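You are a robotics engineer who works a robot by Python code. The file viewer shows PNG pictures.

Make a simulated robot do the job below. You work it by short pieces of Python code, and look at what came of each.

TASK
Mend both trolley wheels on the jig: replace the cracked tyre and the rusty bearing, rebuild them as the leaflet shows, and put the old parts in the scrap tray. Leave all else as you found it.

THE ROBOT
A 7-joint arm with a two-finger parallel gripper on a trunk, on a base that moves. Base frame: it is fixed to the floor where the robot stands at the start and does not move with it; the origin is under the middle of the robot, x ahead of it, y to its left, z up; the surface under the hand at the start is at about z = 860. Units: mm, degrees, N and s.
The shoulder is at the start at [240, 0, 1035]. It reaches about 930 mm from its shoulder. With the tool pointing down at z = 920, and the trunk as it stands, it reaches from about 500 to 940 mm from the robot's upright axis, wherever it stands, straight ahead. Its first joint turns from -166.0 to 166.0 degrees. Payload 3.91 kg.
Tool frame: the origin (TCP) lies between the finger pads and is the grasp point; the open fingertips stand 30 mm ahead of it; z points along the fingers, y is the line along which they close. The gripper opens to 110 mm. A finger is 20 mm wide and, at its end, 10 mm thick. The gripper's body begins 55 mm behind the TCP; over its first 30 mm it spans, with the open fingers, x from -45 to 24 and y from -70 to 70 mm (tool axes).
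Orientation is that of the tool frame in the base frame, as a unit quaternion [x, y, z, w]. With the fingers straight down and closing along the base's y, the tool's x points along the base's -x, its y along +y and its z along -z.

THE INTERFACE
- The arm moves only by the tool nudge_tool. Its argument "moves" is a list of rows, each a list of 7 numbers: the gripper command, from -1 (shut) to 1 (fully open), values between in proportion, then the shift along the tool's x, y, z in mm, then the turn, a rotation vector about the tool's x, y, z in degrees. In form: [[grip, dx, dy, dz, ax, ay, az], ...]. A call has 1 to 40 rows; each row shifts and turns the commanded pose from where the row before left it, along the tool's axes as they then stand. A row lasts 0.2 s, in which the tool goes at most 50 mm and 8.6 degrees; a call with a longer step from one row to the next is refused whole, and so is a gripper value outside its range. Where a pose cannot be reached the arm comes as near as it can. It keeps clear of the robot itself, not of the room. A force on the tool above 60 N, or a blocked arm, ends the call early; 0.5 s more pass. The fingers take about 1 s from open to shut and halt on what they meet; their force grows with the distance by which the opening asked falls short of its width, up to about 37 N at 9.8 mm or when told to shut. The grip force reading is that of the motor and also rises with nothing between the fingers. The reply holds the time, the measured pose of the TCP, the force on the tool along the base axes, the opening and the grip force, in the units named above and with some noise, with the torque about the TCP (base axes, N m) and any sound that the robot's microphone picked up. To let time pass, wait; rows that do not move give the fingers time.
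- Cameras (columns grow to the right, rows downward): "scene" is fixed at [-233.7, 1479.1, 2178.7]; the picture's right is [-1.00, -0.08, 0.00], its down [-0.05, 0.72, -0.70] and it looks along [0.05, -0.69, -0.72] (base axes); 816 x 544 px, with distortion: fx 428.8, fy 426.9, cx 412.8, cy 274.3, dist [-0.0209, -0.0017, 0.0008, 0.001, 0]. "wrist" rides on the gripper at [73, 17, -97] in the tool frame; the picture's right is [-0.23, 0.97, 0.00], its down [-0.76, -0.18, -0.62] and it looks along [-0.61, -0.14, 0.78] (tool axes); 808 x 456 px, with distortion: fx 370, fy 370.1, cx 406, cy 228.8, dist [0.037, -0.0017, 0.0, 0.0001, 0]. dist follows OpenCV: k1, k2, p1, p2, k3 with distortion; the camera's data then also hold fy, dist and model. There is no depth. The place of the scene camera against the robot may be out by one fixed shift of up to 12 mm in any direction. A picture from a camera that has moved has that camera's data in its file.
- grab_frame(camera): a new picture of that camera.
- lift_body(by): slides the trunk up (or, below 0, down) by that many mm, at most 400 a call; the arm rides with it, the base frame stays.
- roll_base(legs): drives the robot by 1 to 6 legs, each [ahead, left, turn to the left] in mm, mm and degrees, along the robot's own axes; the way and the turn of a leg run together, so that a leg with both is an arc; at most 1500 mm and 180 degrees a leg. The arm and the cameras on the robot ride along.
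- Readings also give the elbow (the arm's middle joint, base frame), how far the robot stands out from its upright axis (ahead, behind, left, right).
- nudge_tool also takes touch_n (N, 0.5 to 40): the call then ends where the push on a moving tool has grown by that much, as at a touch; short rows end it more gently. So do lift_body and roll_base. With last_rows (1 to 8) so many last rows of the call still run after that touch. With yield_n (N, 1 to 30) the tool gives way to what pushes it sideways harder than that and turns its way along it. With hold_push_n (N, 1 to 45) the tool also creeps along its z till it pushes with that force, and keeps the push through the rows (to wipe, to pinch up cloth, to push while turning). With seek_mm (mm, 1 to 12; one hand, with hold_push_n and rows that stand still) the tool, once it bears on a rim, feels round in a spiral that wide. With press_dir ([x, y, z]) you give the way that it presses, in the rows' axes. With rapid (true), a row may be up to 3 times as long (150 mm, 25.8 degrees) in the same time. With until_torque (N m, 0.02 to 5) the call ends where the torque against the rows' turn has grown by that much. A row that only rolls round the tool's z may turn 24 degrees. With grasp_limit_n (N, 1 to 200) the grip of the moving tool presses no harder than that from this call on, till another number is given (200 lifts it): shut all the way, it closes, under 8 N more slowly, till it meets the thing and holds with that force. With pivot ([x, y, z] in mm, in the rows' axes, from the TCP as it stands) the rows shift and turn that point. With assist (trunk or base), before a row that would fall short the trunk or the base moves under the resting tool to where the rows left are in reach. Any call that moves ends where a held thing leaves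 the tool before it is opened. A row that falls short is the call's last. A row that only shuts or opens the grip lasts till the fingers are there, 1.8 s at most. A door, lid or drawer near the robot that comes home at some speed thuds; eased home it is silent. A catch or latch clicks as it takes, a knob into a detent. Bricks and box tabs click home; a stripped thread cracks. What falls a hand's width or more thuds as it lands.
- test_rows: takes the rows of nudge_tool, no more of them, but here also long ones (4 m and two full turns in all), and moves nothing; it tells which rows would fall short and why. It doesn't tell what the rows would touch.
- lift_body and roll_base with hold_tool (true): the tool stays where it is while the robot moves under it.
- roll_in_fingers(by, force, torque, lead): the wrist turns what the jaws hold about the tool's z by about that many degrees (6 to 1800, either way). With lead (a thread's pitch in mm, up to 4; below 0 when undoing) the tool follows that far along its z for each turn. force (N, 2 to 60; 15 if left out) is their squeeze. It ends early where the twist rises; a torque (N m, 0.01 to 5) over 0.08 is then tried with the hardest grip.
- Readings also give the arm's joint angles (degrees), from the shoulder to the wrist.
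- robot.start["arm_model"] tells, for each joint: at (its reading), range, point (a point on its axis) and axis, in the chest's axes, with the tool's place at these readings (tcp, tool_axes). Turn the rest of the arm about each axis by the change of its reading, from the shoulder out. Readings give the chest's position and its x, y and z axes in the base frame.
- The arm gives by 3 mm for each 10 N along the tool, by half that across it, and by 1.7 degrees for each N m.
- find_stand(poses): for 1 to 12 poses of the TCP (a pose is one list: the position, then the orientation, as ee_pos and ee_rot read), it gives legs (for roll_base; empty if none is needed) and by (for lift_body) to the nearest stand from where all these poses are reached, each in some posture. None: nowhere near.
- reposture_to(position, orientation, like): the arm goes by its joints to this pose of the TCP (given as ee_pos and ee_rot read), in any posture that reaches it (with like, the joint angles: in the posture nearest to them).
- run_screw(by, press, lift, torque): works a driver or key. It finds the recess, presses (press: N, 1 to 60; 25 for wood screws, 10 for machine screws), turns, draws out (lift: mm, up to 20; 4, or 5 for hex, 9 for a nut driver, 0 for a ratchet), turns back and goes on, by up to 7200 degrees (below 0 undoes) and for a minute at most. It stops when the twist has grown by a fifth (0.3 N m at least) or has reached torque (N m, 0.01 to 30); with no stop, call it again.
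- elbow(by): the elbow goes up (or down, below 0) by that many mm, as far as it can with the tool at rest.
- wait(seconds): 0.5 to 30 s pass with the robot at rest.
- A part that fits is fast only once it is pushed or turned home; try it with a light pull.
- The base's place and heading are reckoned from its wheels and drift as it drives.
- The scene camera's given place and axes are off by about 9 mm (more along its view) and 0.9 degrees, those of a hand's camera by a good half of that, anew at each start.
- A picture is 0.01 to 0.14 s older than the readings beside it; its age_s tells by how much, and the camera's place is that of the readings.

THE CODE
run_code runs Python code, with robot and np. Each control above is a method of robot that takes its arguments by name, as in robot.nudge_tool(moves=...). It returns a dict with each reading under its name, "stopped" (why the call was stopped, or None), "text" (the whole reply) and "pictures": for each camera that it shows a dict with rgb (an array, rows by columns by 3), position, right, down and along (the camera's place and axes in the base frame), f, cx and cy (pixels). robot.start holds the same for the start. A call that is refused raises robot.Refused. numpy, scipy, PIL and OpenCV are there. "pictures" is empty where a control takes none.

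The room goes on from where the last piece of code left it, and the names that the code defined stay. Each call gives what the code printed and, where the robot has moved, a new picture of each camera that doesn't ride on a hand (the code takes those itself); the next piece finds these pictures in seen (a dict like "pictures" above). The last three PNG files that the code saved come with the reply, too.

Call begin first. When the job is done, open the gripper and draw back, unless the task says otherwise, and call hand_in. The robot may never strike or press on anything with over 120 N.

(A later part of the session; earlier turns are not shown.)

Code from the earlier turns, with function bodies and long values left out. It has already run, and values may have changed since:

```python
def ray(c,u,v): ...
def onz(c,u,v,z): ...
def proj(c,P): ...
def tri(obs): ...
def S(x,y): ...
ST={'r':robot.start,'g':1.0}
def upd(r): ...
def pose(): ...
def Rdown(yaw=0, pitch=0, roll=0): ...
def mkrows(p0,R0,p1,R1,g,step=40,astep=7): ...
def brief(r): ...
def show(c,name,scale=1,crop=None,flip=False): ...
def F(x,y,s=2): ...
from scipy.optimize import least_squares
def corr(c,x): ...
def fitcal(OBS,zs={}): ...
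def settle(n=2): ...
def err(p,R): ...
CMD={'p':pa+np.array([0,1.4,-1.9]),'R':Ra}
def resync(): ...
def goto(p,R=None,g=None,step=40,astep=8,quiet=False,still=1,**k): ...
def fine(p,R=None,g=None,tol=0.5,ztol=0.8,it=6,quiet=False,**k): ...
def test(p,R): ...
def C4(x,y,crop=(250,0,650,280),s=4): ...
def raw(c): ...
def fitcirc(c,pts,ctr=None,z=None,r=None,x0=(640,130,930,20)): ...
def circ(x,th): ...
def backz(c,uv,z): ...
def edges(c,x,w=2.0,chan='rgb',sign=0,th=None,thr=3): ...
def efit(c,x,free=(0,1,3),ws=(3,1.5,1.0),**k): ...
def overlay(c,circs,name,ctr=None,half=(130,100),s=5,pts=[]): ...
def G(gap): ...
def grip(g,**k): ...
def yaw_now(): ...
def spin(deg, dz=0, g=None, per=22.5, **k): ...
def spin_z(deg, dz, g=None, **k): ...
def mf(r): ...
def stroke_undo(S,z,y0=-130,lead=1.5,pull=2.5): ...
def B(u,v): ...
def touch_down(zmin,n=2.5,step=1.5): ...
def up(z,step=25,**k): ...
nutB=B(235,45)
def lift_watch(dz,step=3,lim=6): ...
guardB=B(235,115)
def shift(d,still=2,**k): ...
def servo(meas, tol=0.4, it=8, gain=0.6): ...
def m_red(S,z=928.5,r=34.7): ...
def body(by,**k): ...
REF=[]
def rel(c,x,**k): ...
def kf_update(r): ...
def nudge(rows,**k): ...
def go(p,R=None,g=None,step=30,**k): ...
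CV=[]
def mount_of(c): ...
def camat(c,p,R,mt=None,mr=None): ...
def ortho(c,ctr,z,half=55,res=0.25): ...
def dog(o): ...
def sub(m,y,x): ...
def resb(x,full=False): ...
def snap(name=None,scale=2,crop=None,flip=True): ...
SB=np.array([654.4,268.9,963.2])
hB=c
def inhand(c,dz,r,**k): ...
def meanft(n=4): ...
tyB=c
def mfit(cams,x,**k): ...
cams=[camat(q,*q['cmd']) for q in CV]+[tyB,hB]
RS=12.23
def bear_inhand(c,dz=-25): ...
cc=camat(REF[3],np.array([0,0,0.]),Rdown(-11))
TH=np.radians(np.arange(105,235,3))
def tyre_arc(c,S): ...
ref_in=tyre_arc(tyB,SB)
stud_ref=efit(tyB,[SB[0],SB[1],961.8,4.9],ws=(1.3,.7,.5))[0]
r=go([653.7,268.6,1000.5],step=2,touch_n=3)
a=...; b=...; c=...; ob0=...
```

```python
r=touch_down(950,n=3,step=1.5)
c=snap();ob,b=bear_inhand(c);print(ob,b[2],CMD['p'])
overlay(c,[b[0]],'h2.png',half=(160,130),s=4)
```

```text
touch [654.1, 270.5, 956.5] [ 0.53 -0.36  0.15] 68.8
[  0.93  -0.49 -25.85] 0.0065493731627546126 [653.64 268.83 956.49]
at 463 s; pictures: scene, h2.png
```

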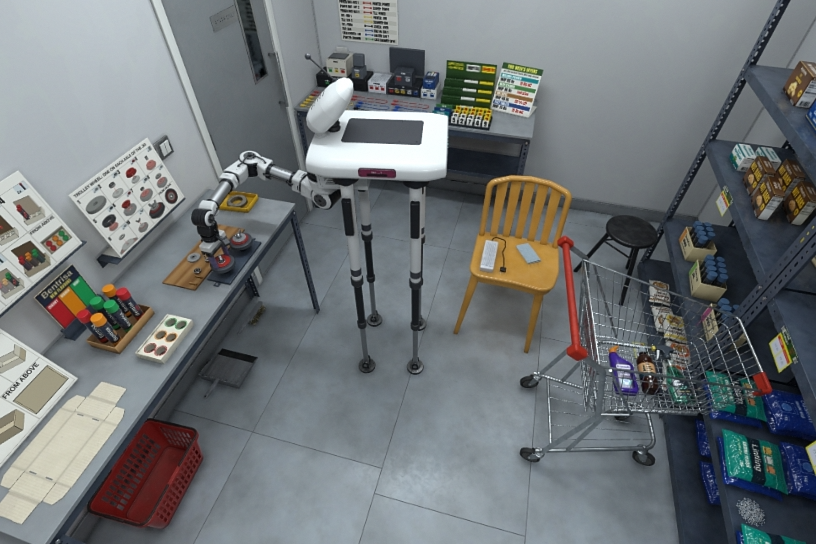

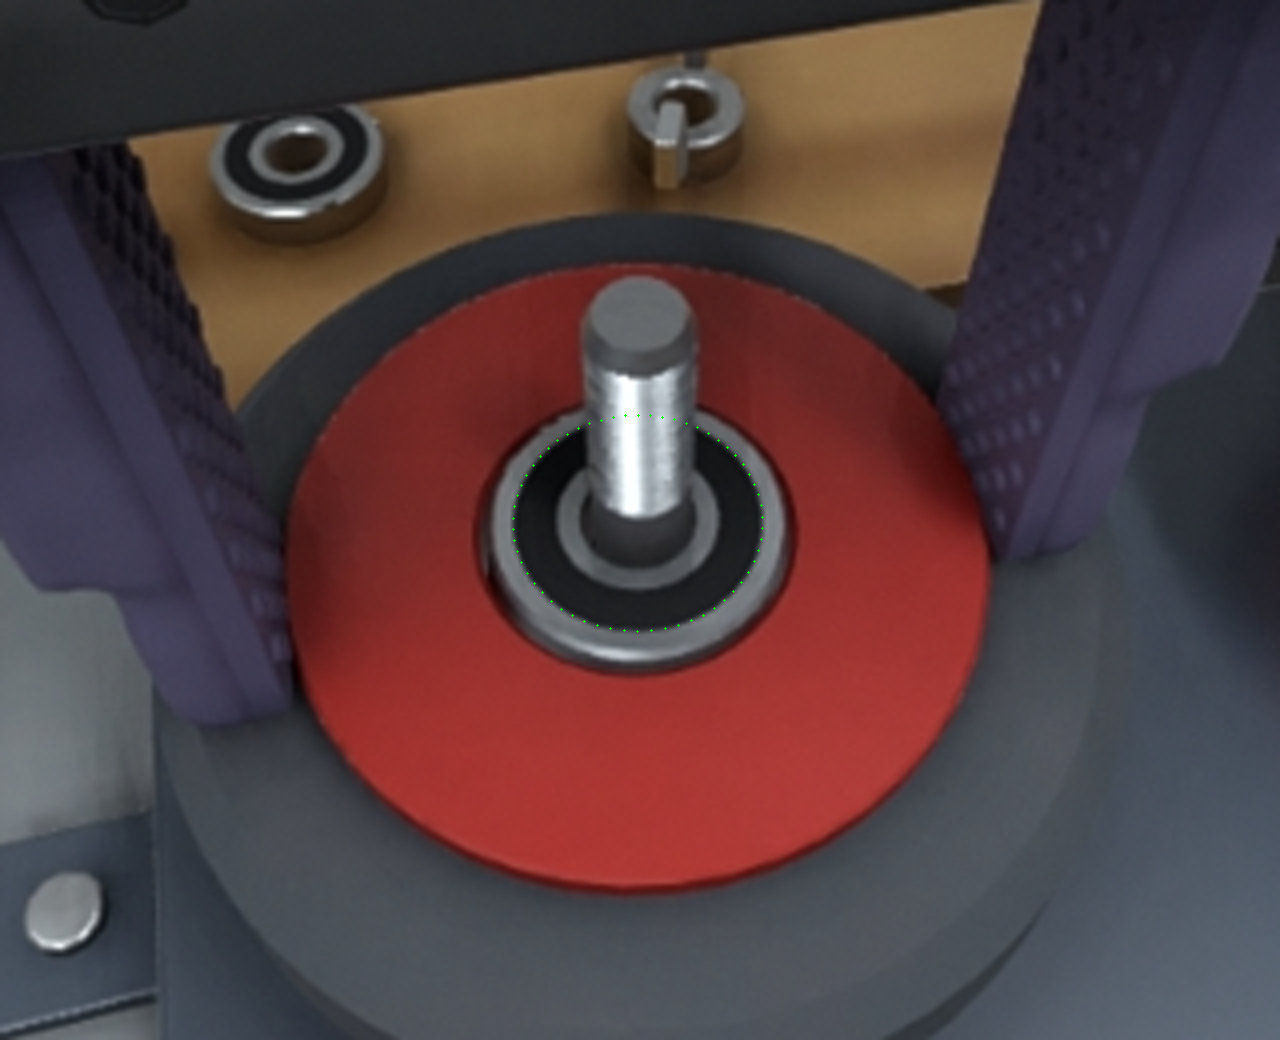

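```python
grip(G(84));go([SB[0],SB[1],1005],step=10);go([SB[0],SB[1],998],g=G(72),step=3)
def red_arc(c,S):
    return efit(c,[S[0],S[1],928.5,34.6],chan='red',sign=-1,free=(0,1),th=np.radians(np.arange(95,240,3)),ws=(2,1,.8))
def stud_fit(c,S): return efit(c,[S[0],S[1],961.8,4.9],ws=(1.3,.7,.5))
c=snap();refred=red_arc(c,SB);stud_ref=stud_fit(c,SB)[0];print(refred[:3],stud_ref)
b=efit(c,[SB[0],SB[1],931,RS],chan='gray',sign=1,ws=(1.5,.8,.5),free=(0,1,2));print('bearing',b[:3])
overlay(c,[refred[0],stud_ref,b[0]],'h1.png',half=(160,130),s=4)
go([SB[0],SB[1],1020]);go([*guardB,1020]);go([*guardB,925],step=20)
c=snap();a=efit(c,[*guardB,874.4,27.4],chan='rgb');print(a[:3])
go([*a[0][:2],903],step=5)
r=touch_down(895,n=2,step=0.8)
r=grip(-1,grasp_limit_n=25);brief(r)
go([*CMD['p'][:2],1020],step=10)
go([SB[0],SB[1],1020],step=12)
go([SB[0],SB[1],1002],step=5)
c=snap()
o,a=inhand(c,-24,27.4,chan='rgb');print(o,a[1:3])
o2,b=inhand(c,-21.7,12.4,chan='rgb',ws=(1.5,.8,.5));print(o2,b[1:3])
o3,d=inhand(c,-21.7,5.5,chan='rgb',ws=(1.2,.6,.4));print(o3,d[1:3])
ra=red_arc(c,SB);print(ra[:3])
overlay(c,[a[0],b[0],d[0],ra[0]],'h2.png',half=(110,110),s=6)
```

```text
(array([654.64, 268.49, 928.5 ,  34.6 ]), 49, 0.002426758475102986) [654.54 267.91 961.8    4.88]
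bearing (array([654.8 , 268.13, 931.42,  12.23]), 81, 0.01073355464043857)
(array([828.76, 200.8 , 874.4 ,  27.54]), 90, 0.09552277797455133)
touch [828.2, 200.8, 898.4] [ 0.07  0.22 -0.08] 71.7
t 477.8 pos [828.2, 200.8, 898.3] F [-0.2, 0.4, 0.1] T [-0.01, 0.02, -0.02] gap 55.0 gf 21.5 stop None
[ -0.07   0.03 -24.    27.61] (90, 0.08088472654390344)
[  0.48   0.07 -21.7   12.77] (90, 0.10493416307121706)
[  0.56   0.14 -21.7    5.53] (90, 0.024115077201290802)
(array([654.27, 269.37, 928.5 ,  34.6 ]), 49, 0.0026472082841451083)
at 486 s; pictures: scene, h1.png, h2.png
```

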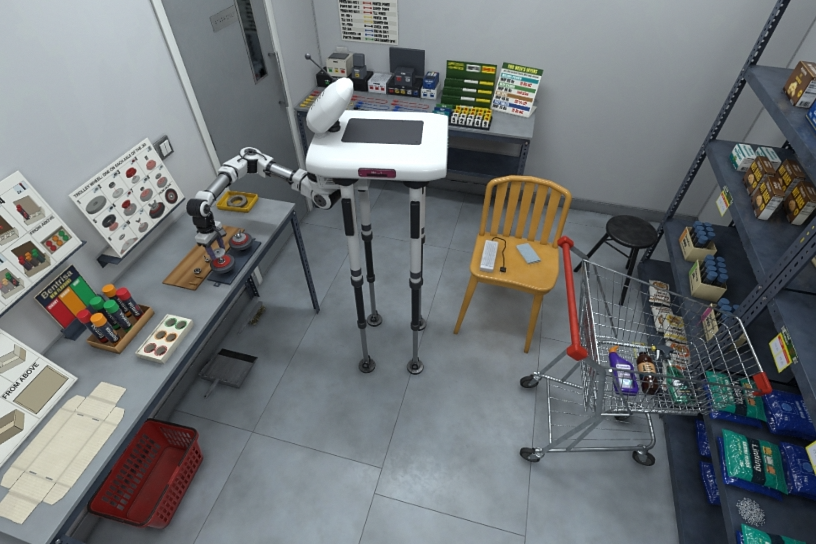

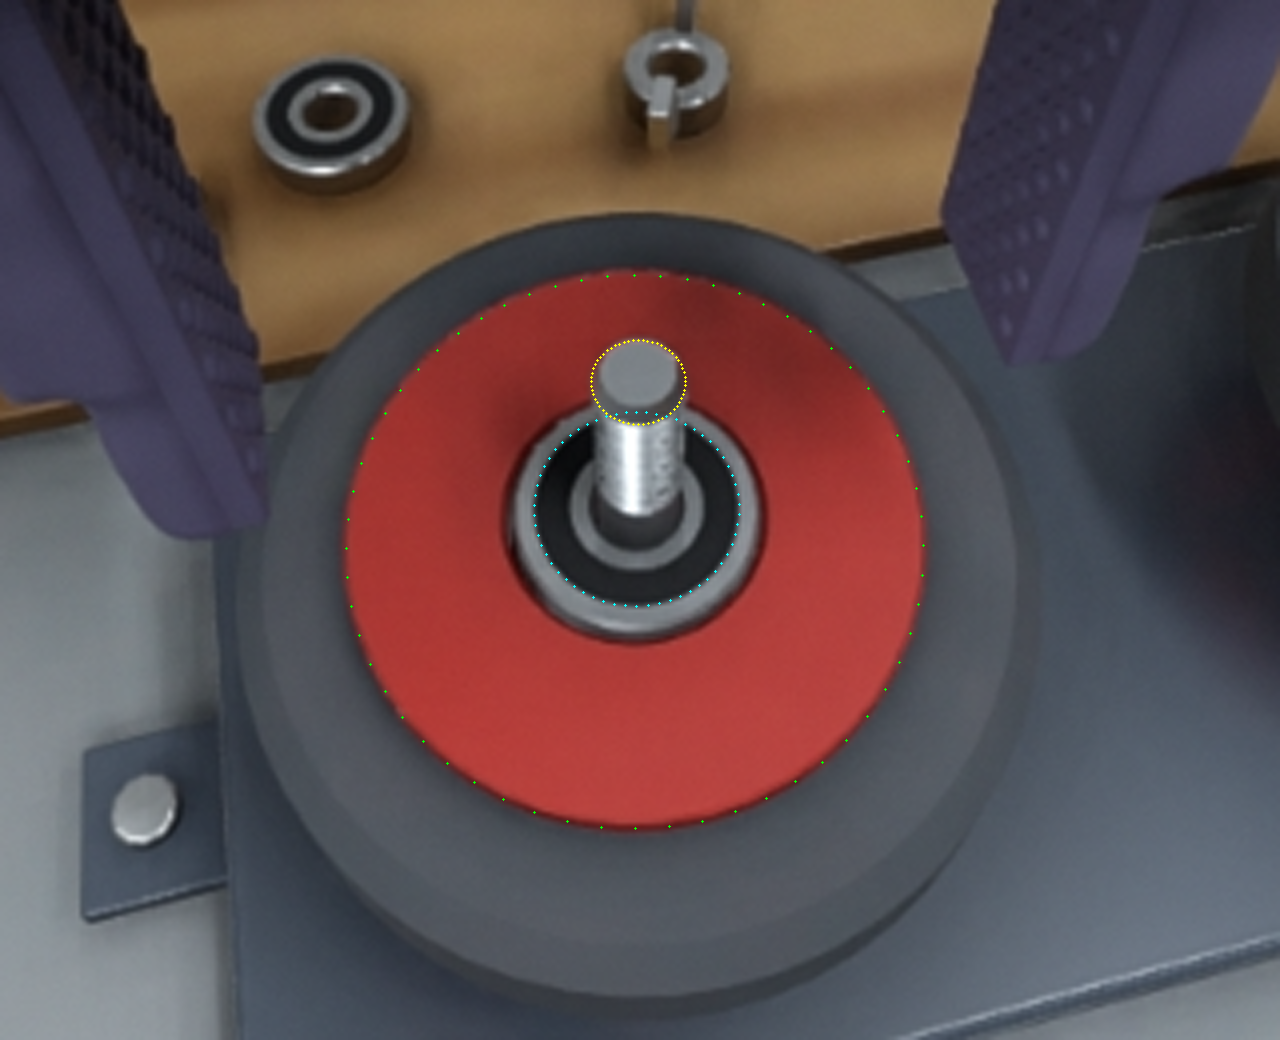

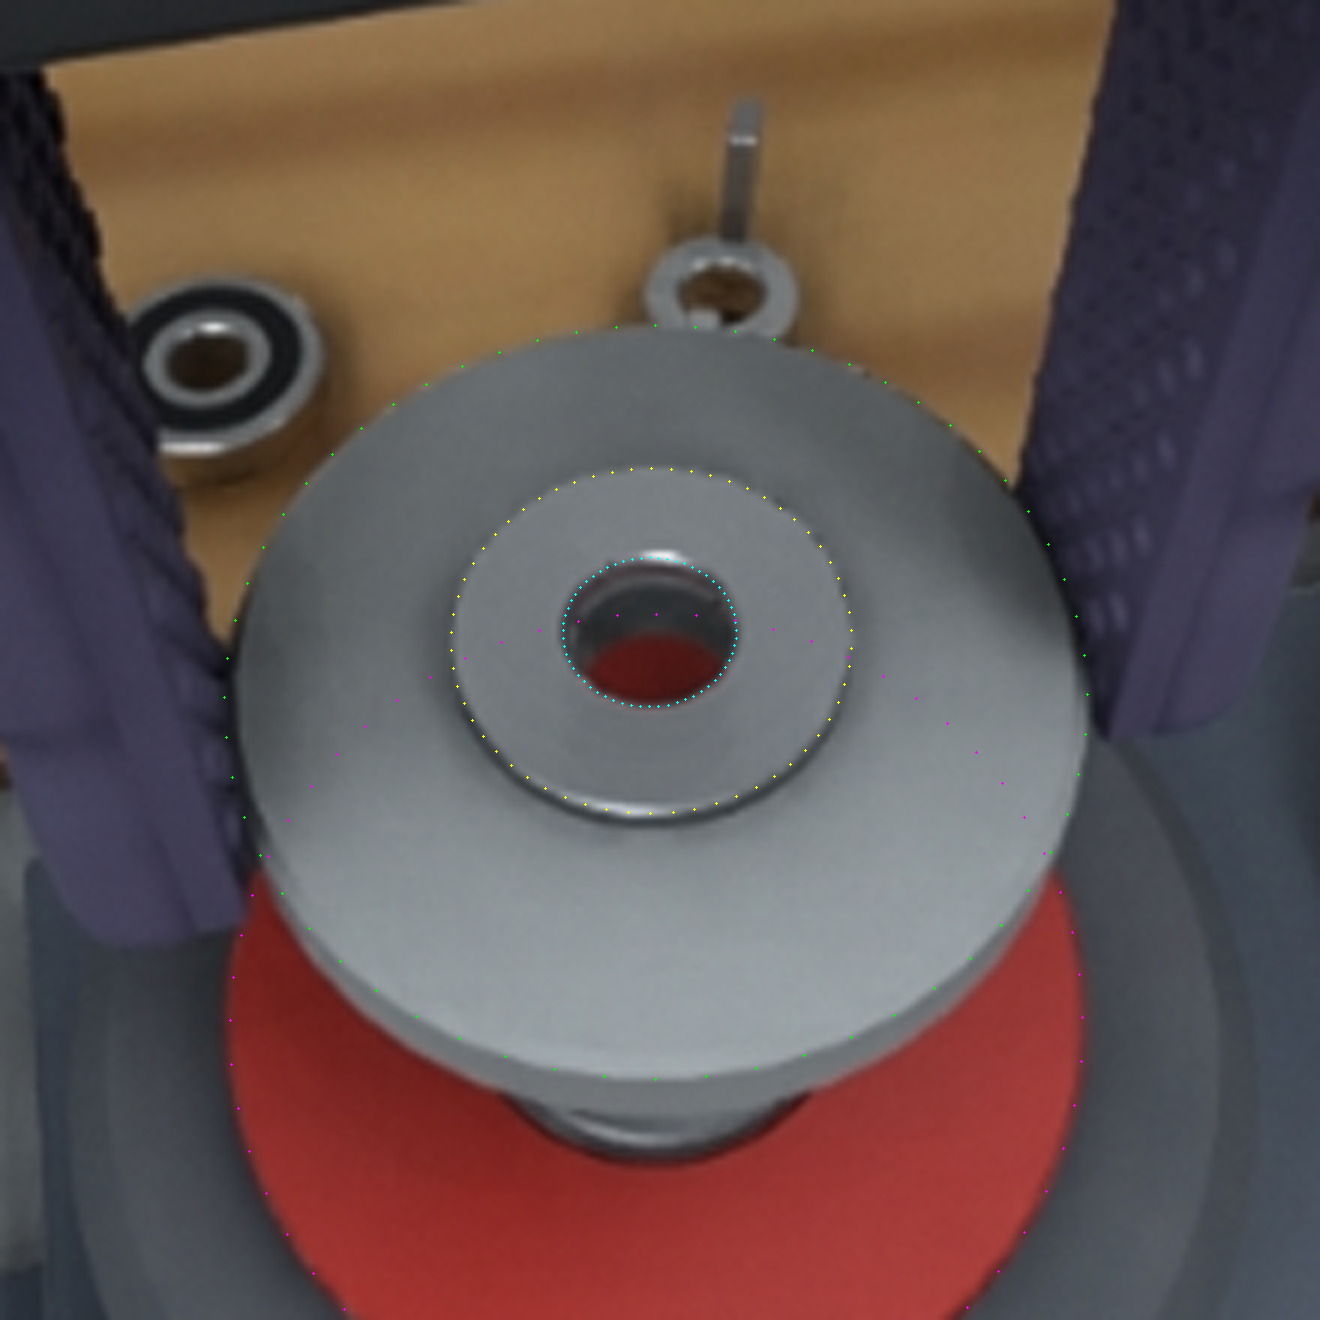

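```python
def thread_guard(S,refred,stud_ref,z0,off,n=8):
    w0=None
    for i in range(n+1):
        c=snap();ra=red_arc(c,S);st=stud_ref[:2]+ra[0][:2]-refred[0][:2]
        o2,b=inhand(c,-21.7,12.75,chan='rgb',ws=(1.5,.8,.5))
        if w0 is None:w0=o2
        e=CMD['p'][:2]+off-st
        print(CMD['p'],'part-stud',e,'washer',o2,b[2],mf(ST['r']))
        if np.linalg.norm(o2[:2]-w0[:2])>1.0 or mf(ST['r'])[2]>2 or i==n:break
        cor=-0.6*e if CMD['p'][2]>z0 and np.linalg.norm(e)>0.25 else np.zeros(2)
        shift([*cor,-1.5])
    return c,b
go([654.0,268.8,997],step=2)
c,b=thread_guard(SB,refred,stud_ref,994,np.array([0.25,0.08]),n=10)
overlay(c,[b[0]],'h2.png',half=(110,110),s=6)
```

```text
[654.   268.86 996.98] part-stud [-0.03  0.09] washer [  0.48   0.08 -21.7   12.77] 0.1034697190169096 [-0.05 -0.15 -0.55]
[654.03 268.88 995.63] part-stud [0.01 0.08] washer [  0.48   0.08 -21.7   12.77] 0.10021666574673738 [ 0.02 -0.35 -0.12]
[654.05 268.87 993.99] part-stud [-0.07  0.13] washer [  0.48   0.07 -21.7   12.76] 0.10227060835542012 [ 0.16 -0.02 -0.29]
[654.07 268.84 992.43] part-stud [0.   0.09] washer [  0.49   0.08 -21.7   12.77] 0.09874265161113627 [ 0.22 -0.01 -0.73]
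[654.15 268.79 990.9 ] part-stud [0.15 0.02] washer [  0.48   0.07 -21.7   12.76] 0.10526386404479204 [-0.05 -0.42 -0.5 ]
[654.19 268.86 989.42] part-stud [ 0.2  -0.03] washer [  0.48   0.06 -21.7   12.77] 0.10343381531584495 [-0.51 -0.59 -0.08]
[654.17 268.85 987.94] part-stud [ 0.16 -0.22] washer [  0.47   0.07 -21.7   12.77] 0.09941947353568903 [1.36 0.51 0.04]
[654.17 268.85 986.44] part-stud [ 0.24 -0.29] washer [  0.47   0.08 -21.7   12.77] 0.10092942164169827 [ 3.06 -0.05  0.8 ]
[654.17 268.85 984.94] part-stud [ 0.16 -0.22] washer [  0.47   0.08 -21.7   12.77] 0.10180490896049488 [3.18 0.5  0.83]
[654.17 268.85 983.44] part-stud [ 0.21 -0.25] washer [  0.48   0.06 -21.7   12.78] 0.10170403141629247 [3.08 0.92 1.1 ]
[654.17 268.85 981.94] part-stud [ 0.12 -0.17] washer [  0.51   0.05 -21.7   12.77] 0.09878836252010181 [3.62 0.42 0.65]
at 494 s; pictures: scene, h2.png
```

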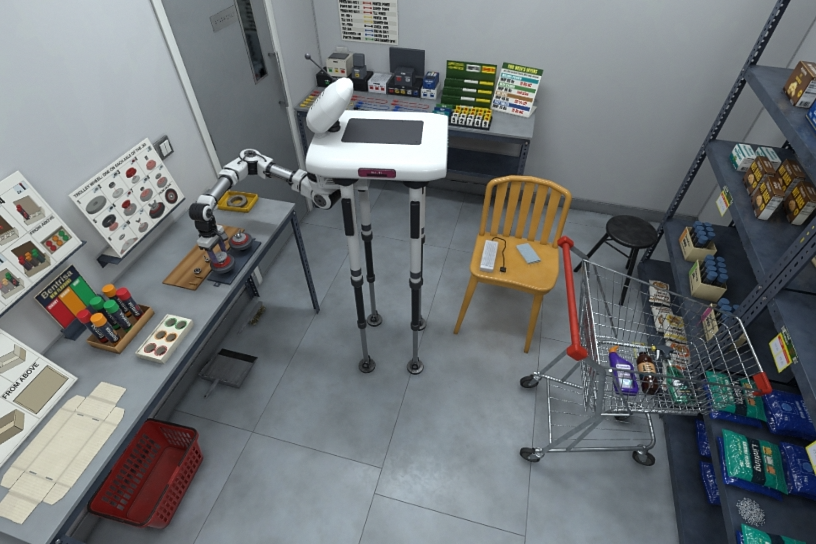

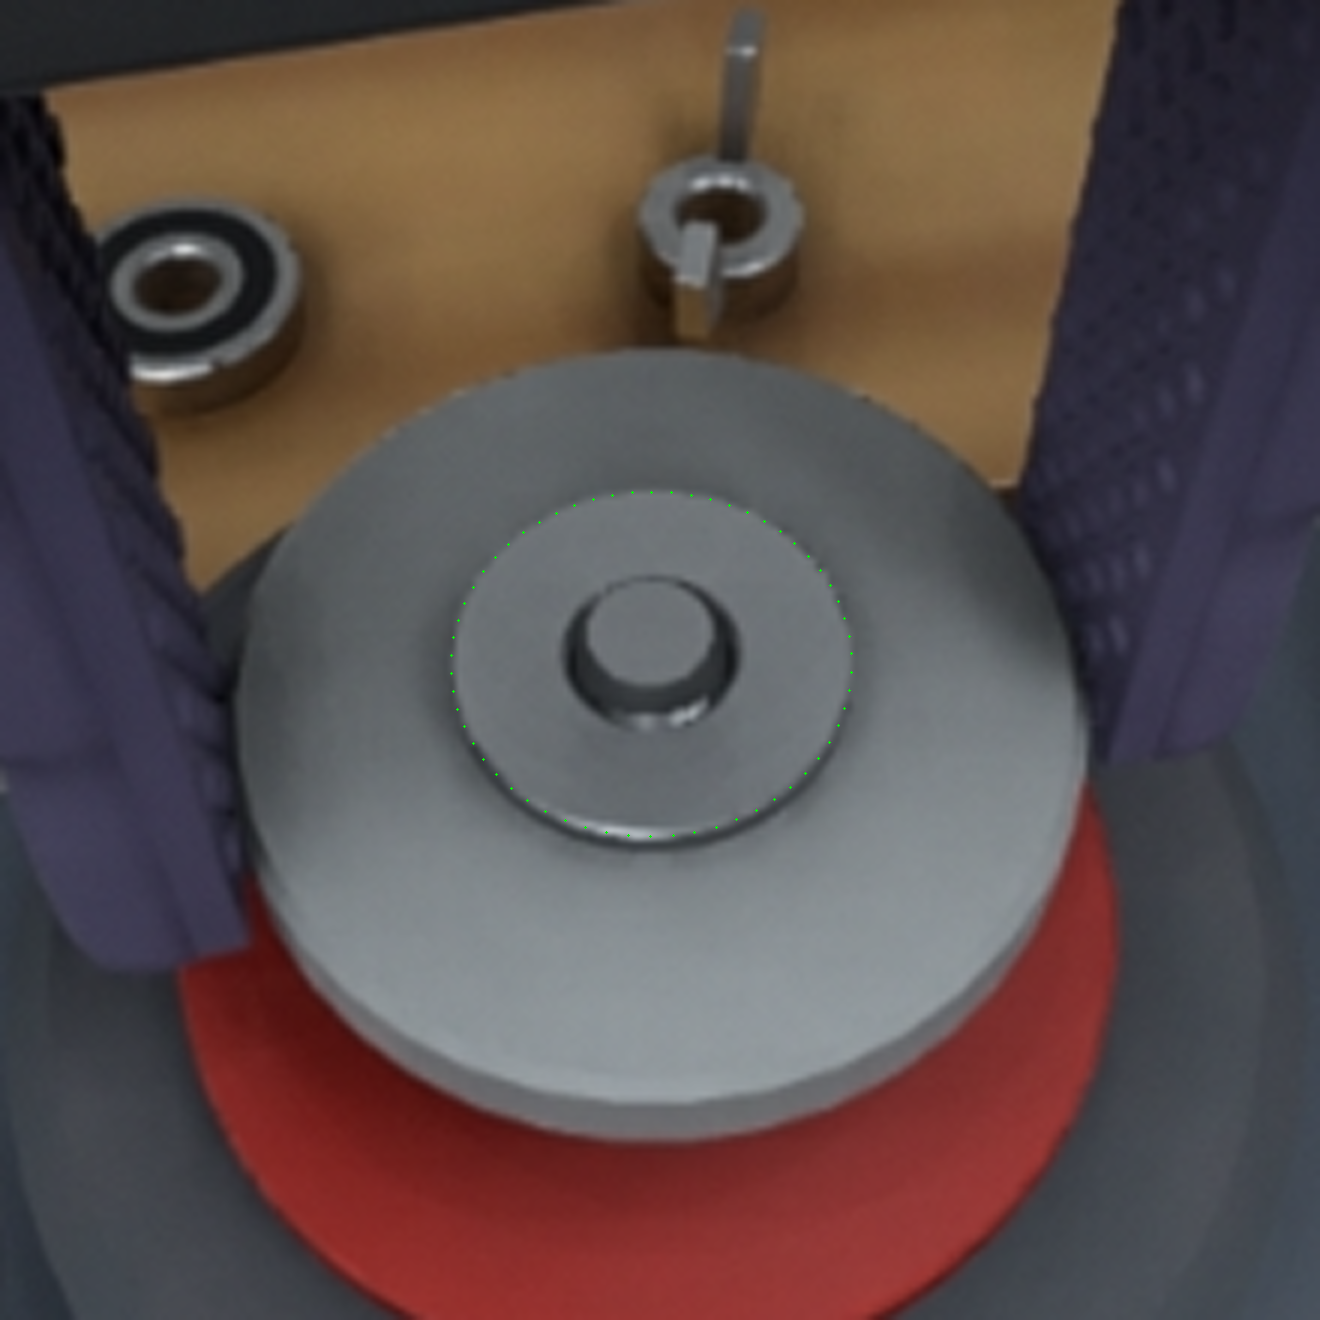

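```python
shift([0.5,0.1,-1.5]);print(mf(ST['r']))
r=touch_down(955,n=3.5,step=1.5)
if r['ee_pos'][2]<964:
    grip(G(72));go([SB[0],SB[1],1005],step=10);go([SB[0],SB[1],996],g=G(45),step=3)
c=snap();refred=red_arc(c,SB);stud_ref=stud_fit(c,SB)[0];print(refred[:3],stud_ref)
a=efit(c,[SB[0],SB[1],937,27.6],chan='rgb');print(a[:3])
overlay(c,[refred[0],stud_ref,a[0]],'h1.png',half=(110,110),s=6)
```

```text
[ 0.94 -0.45  0.  ]
touch [655.3, 269.2, 961.0] [ 0.59 -0.13 -0.04] 55.0
(array([654.89, 269.13, 928.5 ,  34.6 ]), 49, 0.004768352566912881) [654.79 268.61 961.8    4.87]
(array([654.83, 268.43, 937.  ,  27.84]), 89, 0.09428897876961528)
at 504 s; pictures: scene, h1.png
```

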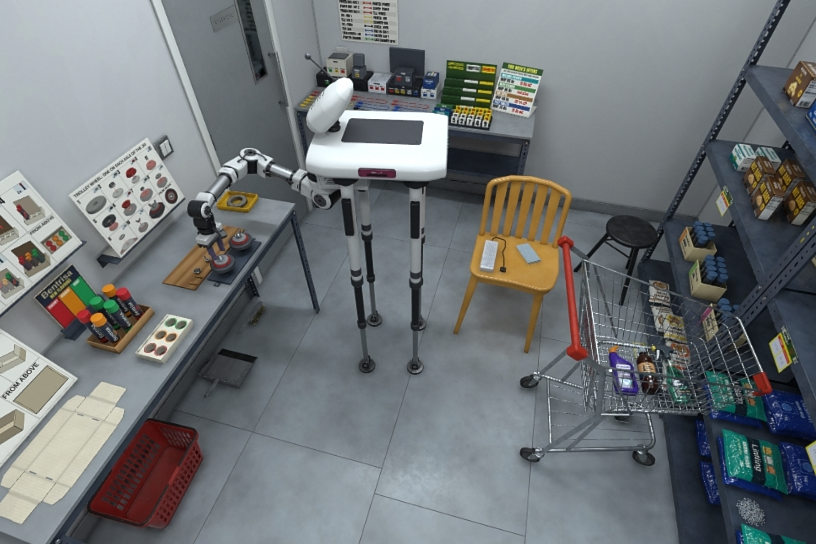

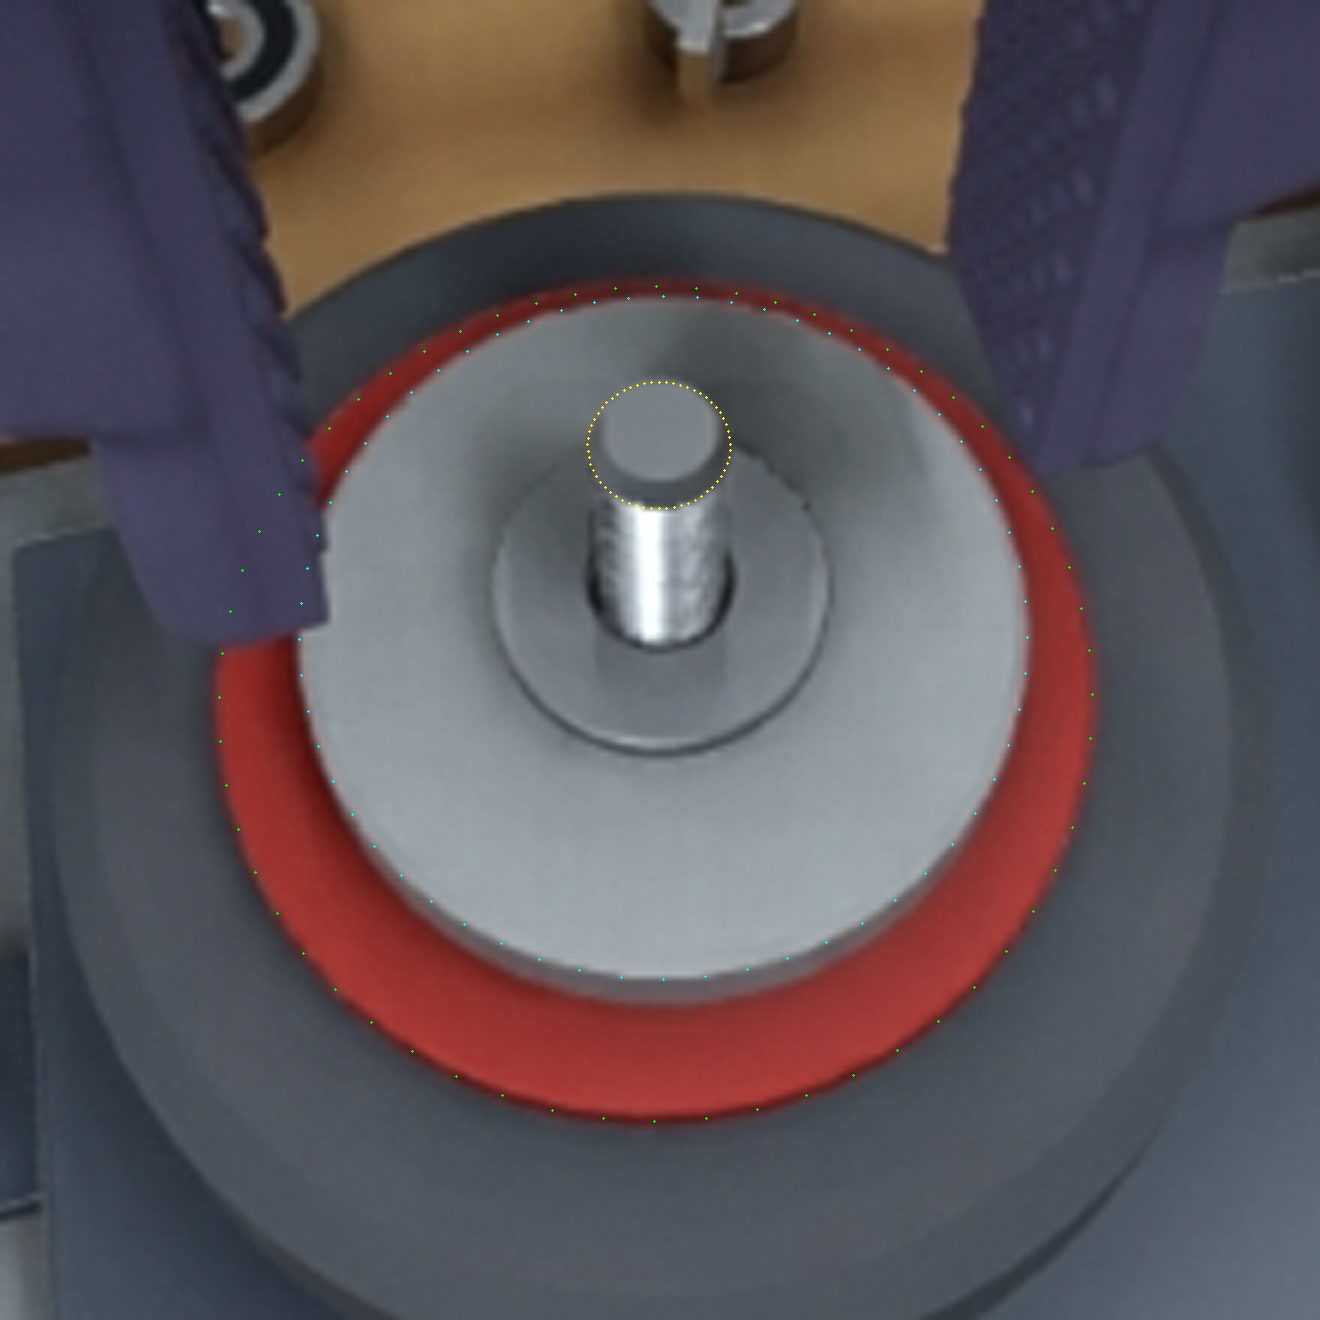

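```python
go([SB[0],SB[1],1020]);go([*nutB,1020]);go([*nutB,915],step=20)
c=snap();a=efit(c,[*nutB,878.4,5.7],chan='rgb',ws=(2,1,.6));print(a[:3])
b=efit(c,[*a[0][:2],878.4,9.7],chan='rgb',ws=(1.2,.8,.6));print(b[:3])
overlay(c,[a[0],b[0]],'h1.png',half=(70,70),s=8)
go([*((a[0][:2]+b[0][:2])/2),900],step=4)
r=grip(-1,grasp_limit_n=200);brief(r)
go([*CMD['p'][:2],1020],step=15)
go([SB[0],SB[1],1020],step=20)
go([SB[0],SB[1],1001],step=5)
c=snap()
o,a=inhand(c,-21.5,5.7,chan='rgb',ws=(1.5,.8,.5));print(o,a[1:3])
o2,b=inhand(c,-21.5,9.7,chan='rgb',ws=(1.2,.8,.5));print(o2,b[1:3])
ra=red_arc(c,SB);print(ra[:3],stud_ref[:2]+ra[0][:2]-refred[0][:2])
overlay(c,[a[0],b[0]],'h2.png',half=(70,70),s=8)
```

```text
(array([758.68, 215.11, 878.4 ,   6.04]), 89, 0.011682995444783906)
(array([758.15, 215.32, 878.4 ,  10.22]), 82, 0.094856740301549)
t 510.4 pos [758.3, 214.6, 900.3] F [-0.9, 0.0, 0.7] T [0.04, 0.0, -0.03] gap 18.4 gf 36.7 stop None
[ -0.7    0.27 -21.5    5.3 ] (83, 0.08528707379087308)
[ -0.34  -0.45 -21.5   10.23] (81, 0.11986843224482513)
(array([654.41, 269.02, 928.5 ,  34.6 ]), 49, 0.002581686603676303) [654.31 268.49]
at 516 s; pictures: scene, h1.png, h2.png
```

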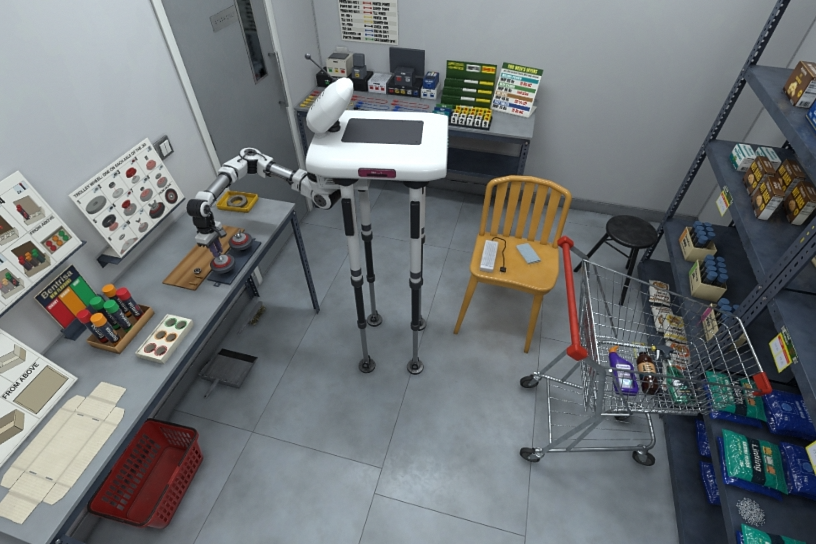

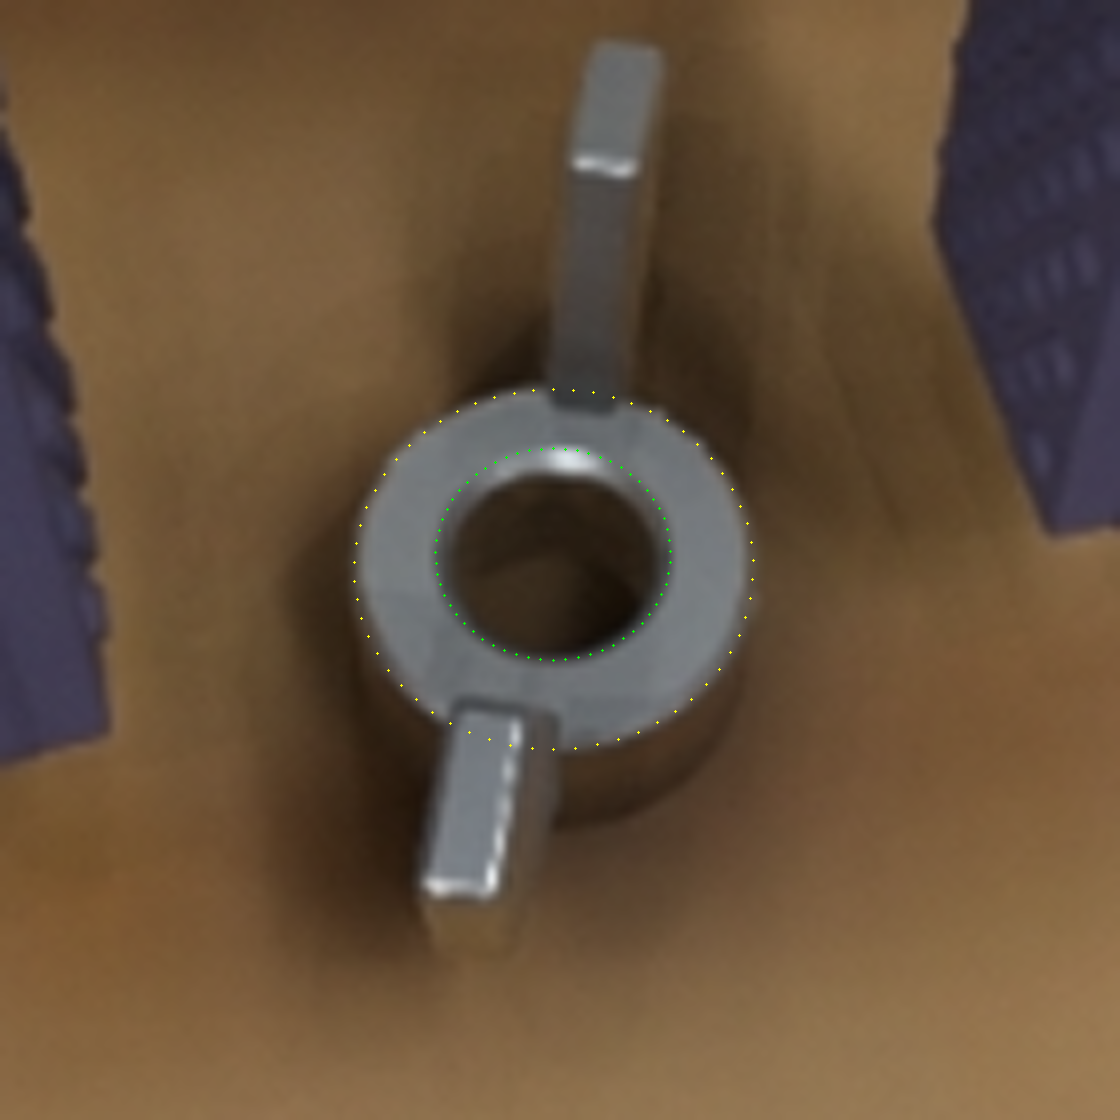

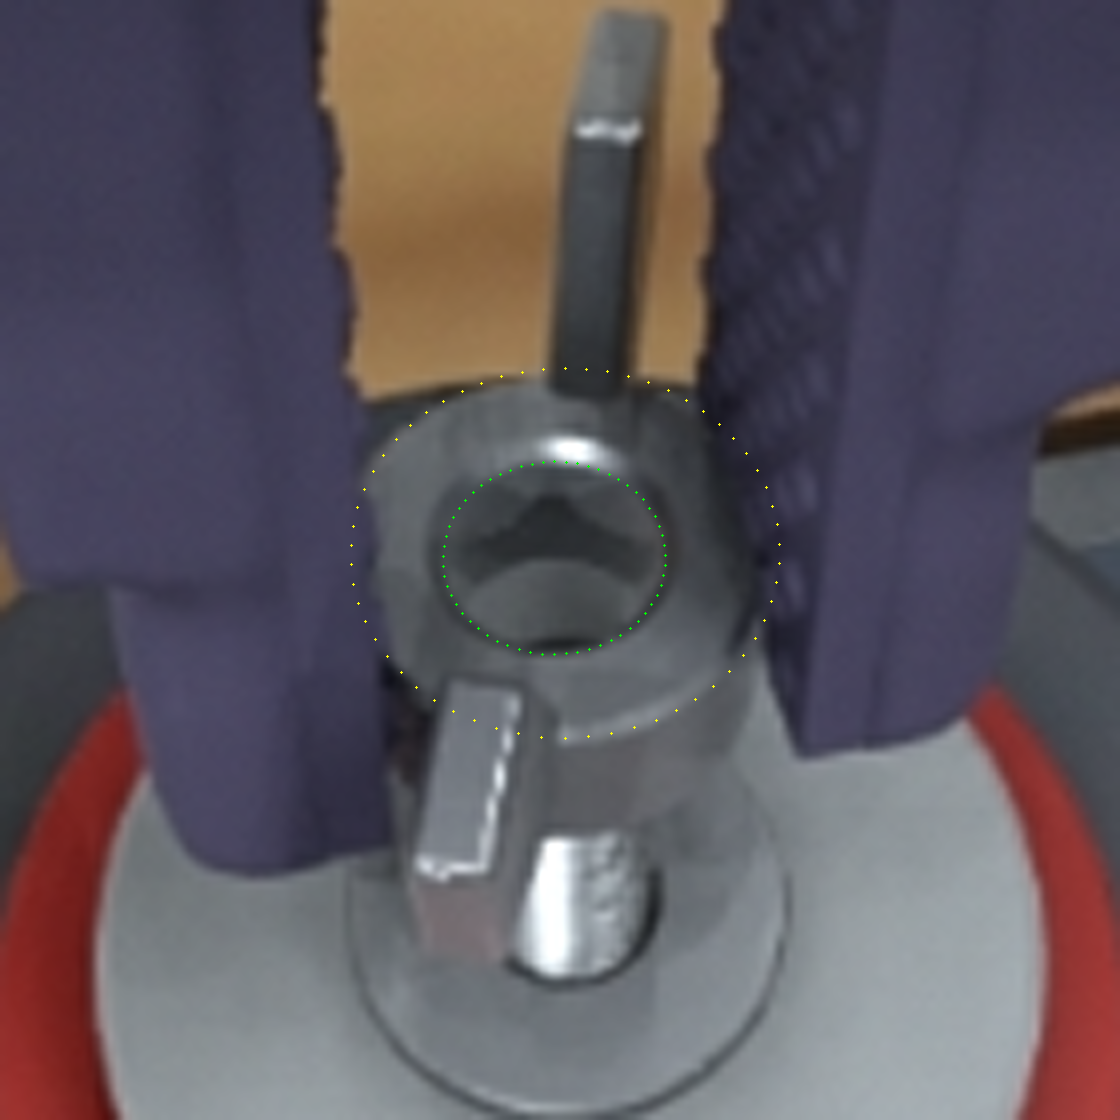

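```python
go([654.4,268.5,997],step=2)
r=touch_down(968,n=3,step=1.2);print(r['text'])
c=snap();overlay(c,[[SB[0],SB[1],937,27.7]],'h2.png',half=(100,100),s=6)
```

```text
touch [655.6, 269.1, 981.7] [2.2  0.44 0.17] 18.4
t: 521.1
ee_pos: [655.6, 269.1, 981.7]
ee_rot: [0.096, 0.995, 0.001, 0.002]
contact_force: [2.5, -0.1, 0.8]
mean force: [2.2, 0.44, 0.17]
ft_torque: [-0.01, -0.03, 0.02]
finger_gap: 18.4
grip_force: 36.7
joint angles: [19.9, 103.6, -88.0, 103.7, -76.6, 88.5, -85.1]
elbow: [581.5, -84.8, 1187.0]
joints allow a turn about the tool's z of: [260.0, -80.0]
trunk travel left (down, up): [-615.0, 67.0]
robot x, y, heading: [-0.9, -1.4, 0.1]
stands out: [702.0, 340.0, 340.0, 340.0]
chest position: [139.9, 0.1, 1098.9]
chest axes: [[1.0, 0.0, -0.0002], [0.0, 1.0, 0.0], [0.0002, 0.0, 1.0]]
at 521 s; pictures: scene, h2.png
```

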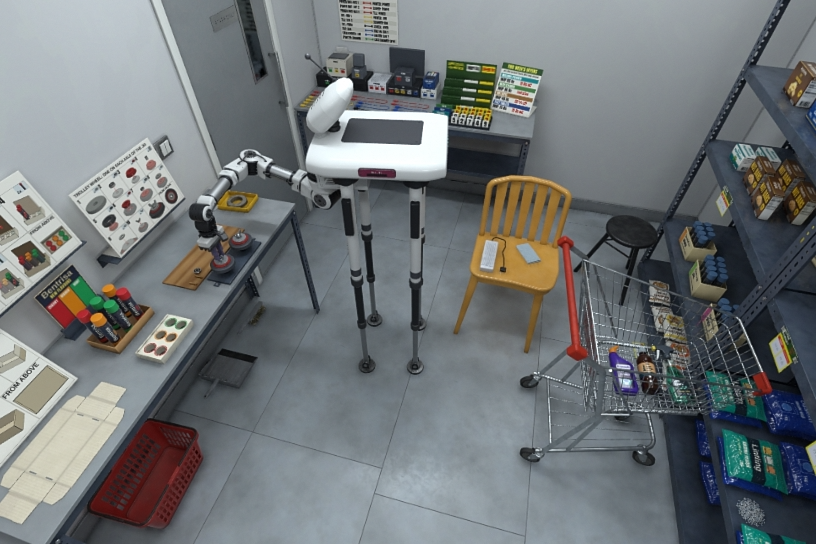

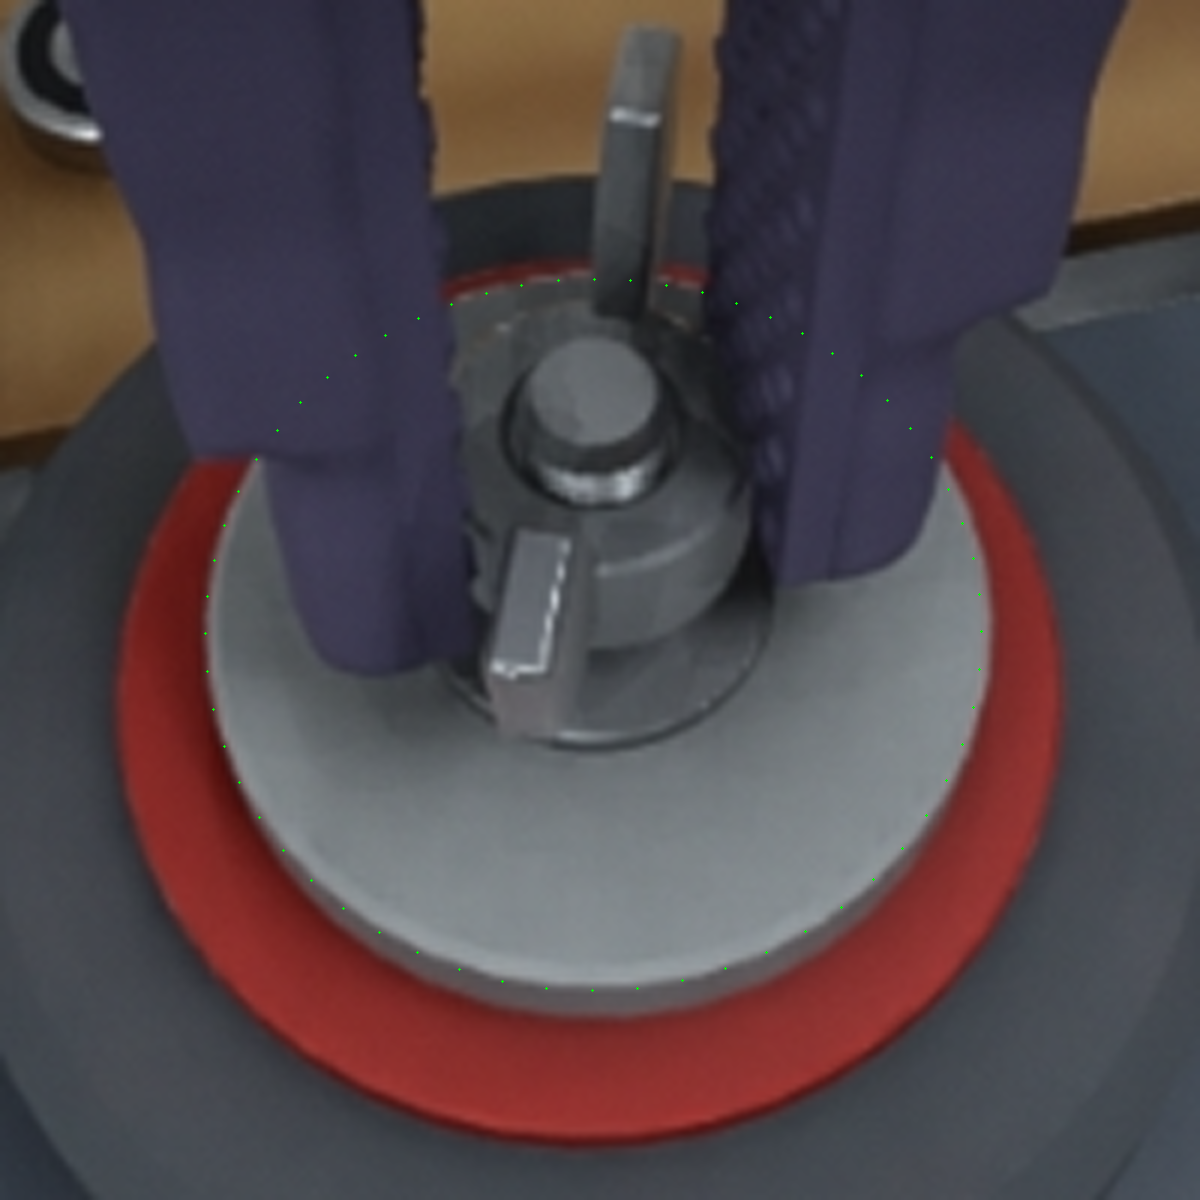

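```python
for i in range(7):
    f=mf(ST['r']);r=shift([np.clip(f[0]*0.15,-.5,.5),np.clip(f[1]*0.15,-.5,.5),-1.0],still=3);print(CMD['p'],r['ee_pos'],mf(r))
    if mf(r)[2]>4:break
c=snap();overlay(c,[[SB[0],SB[1],937,27.7]],'h2.png',half=(100,100),s=6)
```

```text
[654.64 268.64 980.73] [655.6, 269.1, 981.7] [ 0.92 -0.36  2.72]
[654.77 268.59 979.73] [655.6, 269.1, 981.7] [ 0.93 -0.25  4.46]
at 523 s; pictures: scene, h2.png
```

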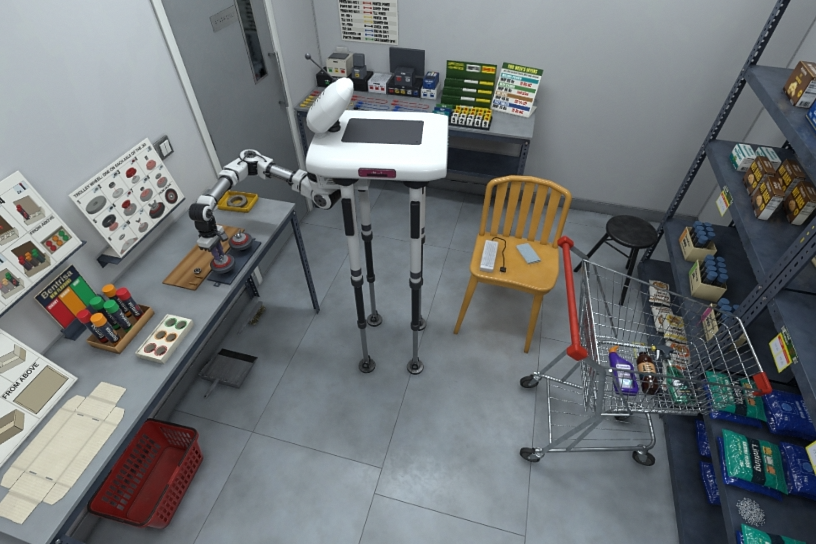

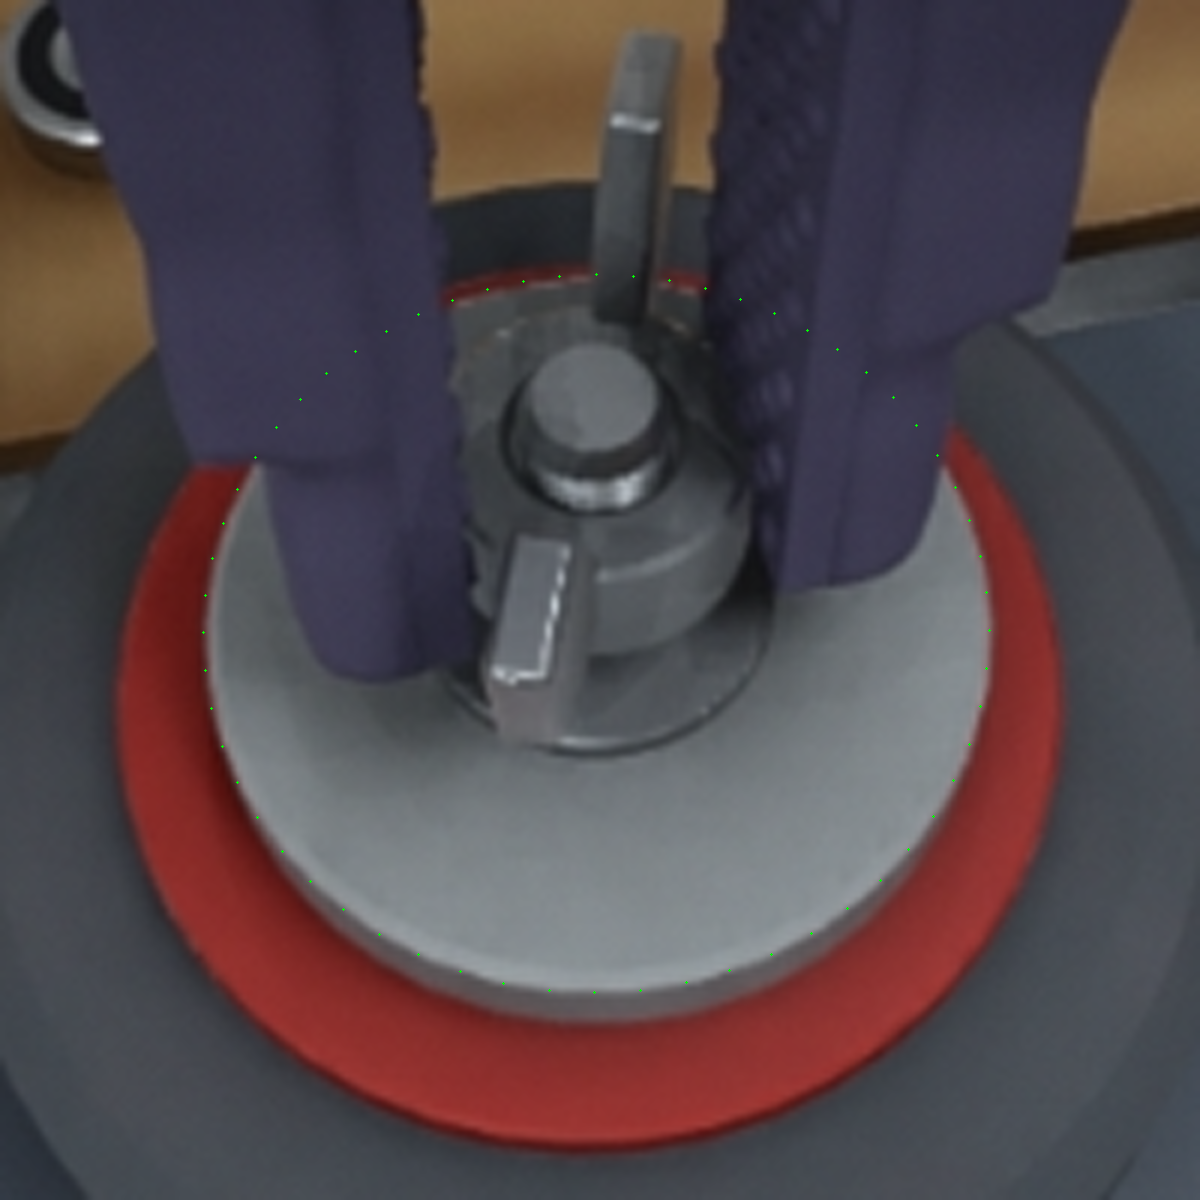

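```python
for i in range(4):
    r=spin_z(-45,-45/360*1.5,until_torque=0.2);print(round(yaw_now()),r['ee_pos'],mf(r),r['ft_torque'],r['finger_gap'],r['stopped'])
    if r['stopped']:break
r=shift([0,0,4],still=3);print('pull',r['ee_pos'],mf(r))
r=shift([0,0,-2.3],still=3);print(r['ee_pos'],mf(r),CMD['p'])
c=snap();overlay(c,[[SB[0],SB[1],937,27.7]],'h2.png',half=(100,100),s=6)
```

```text
-56 [655.6, 269.3, 981.6] [ 0.66 -0.1   3.97] [-0.04, 0.05, -0.01] 18.4 None
-101 [655.8, 269.3, 981.4] [ 0.91 -0.81  4.78] [0.05, 0.02, 0.03] 18.4 None
-146 [655.8, 269.3, 981.2] [ 0.   -1.54  3.91] [-0.03, -0.03, 0.02] 18.4 None
169 [654.3, 269.1, 979.8] [-0.12 -3.93  4.27] [-0.11, 0.0, 0.06] 18.4 None
pull [654.3, 269.1, 979.9] [-0.07 -2.77 -4.28]
[654.3, 269.1, 979.9] [-0.02 -3.3   0.12] [654.78 268.59 980.68]
at 528 s; pictures: scene, h2.png
```

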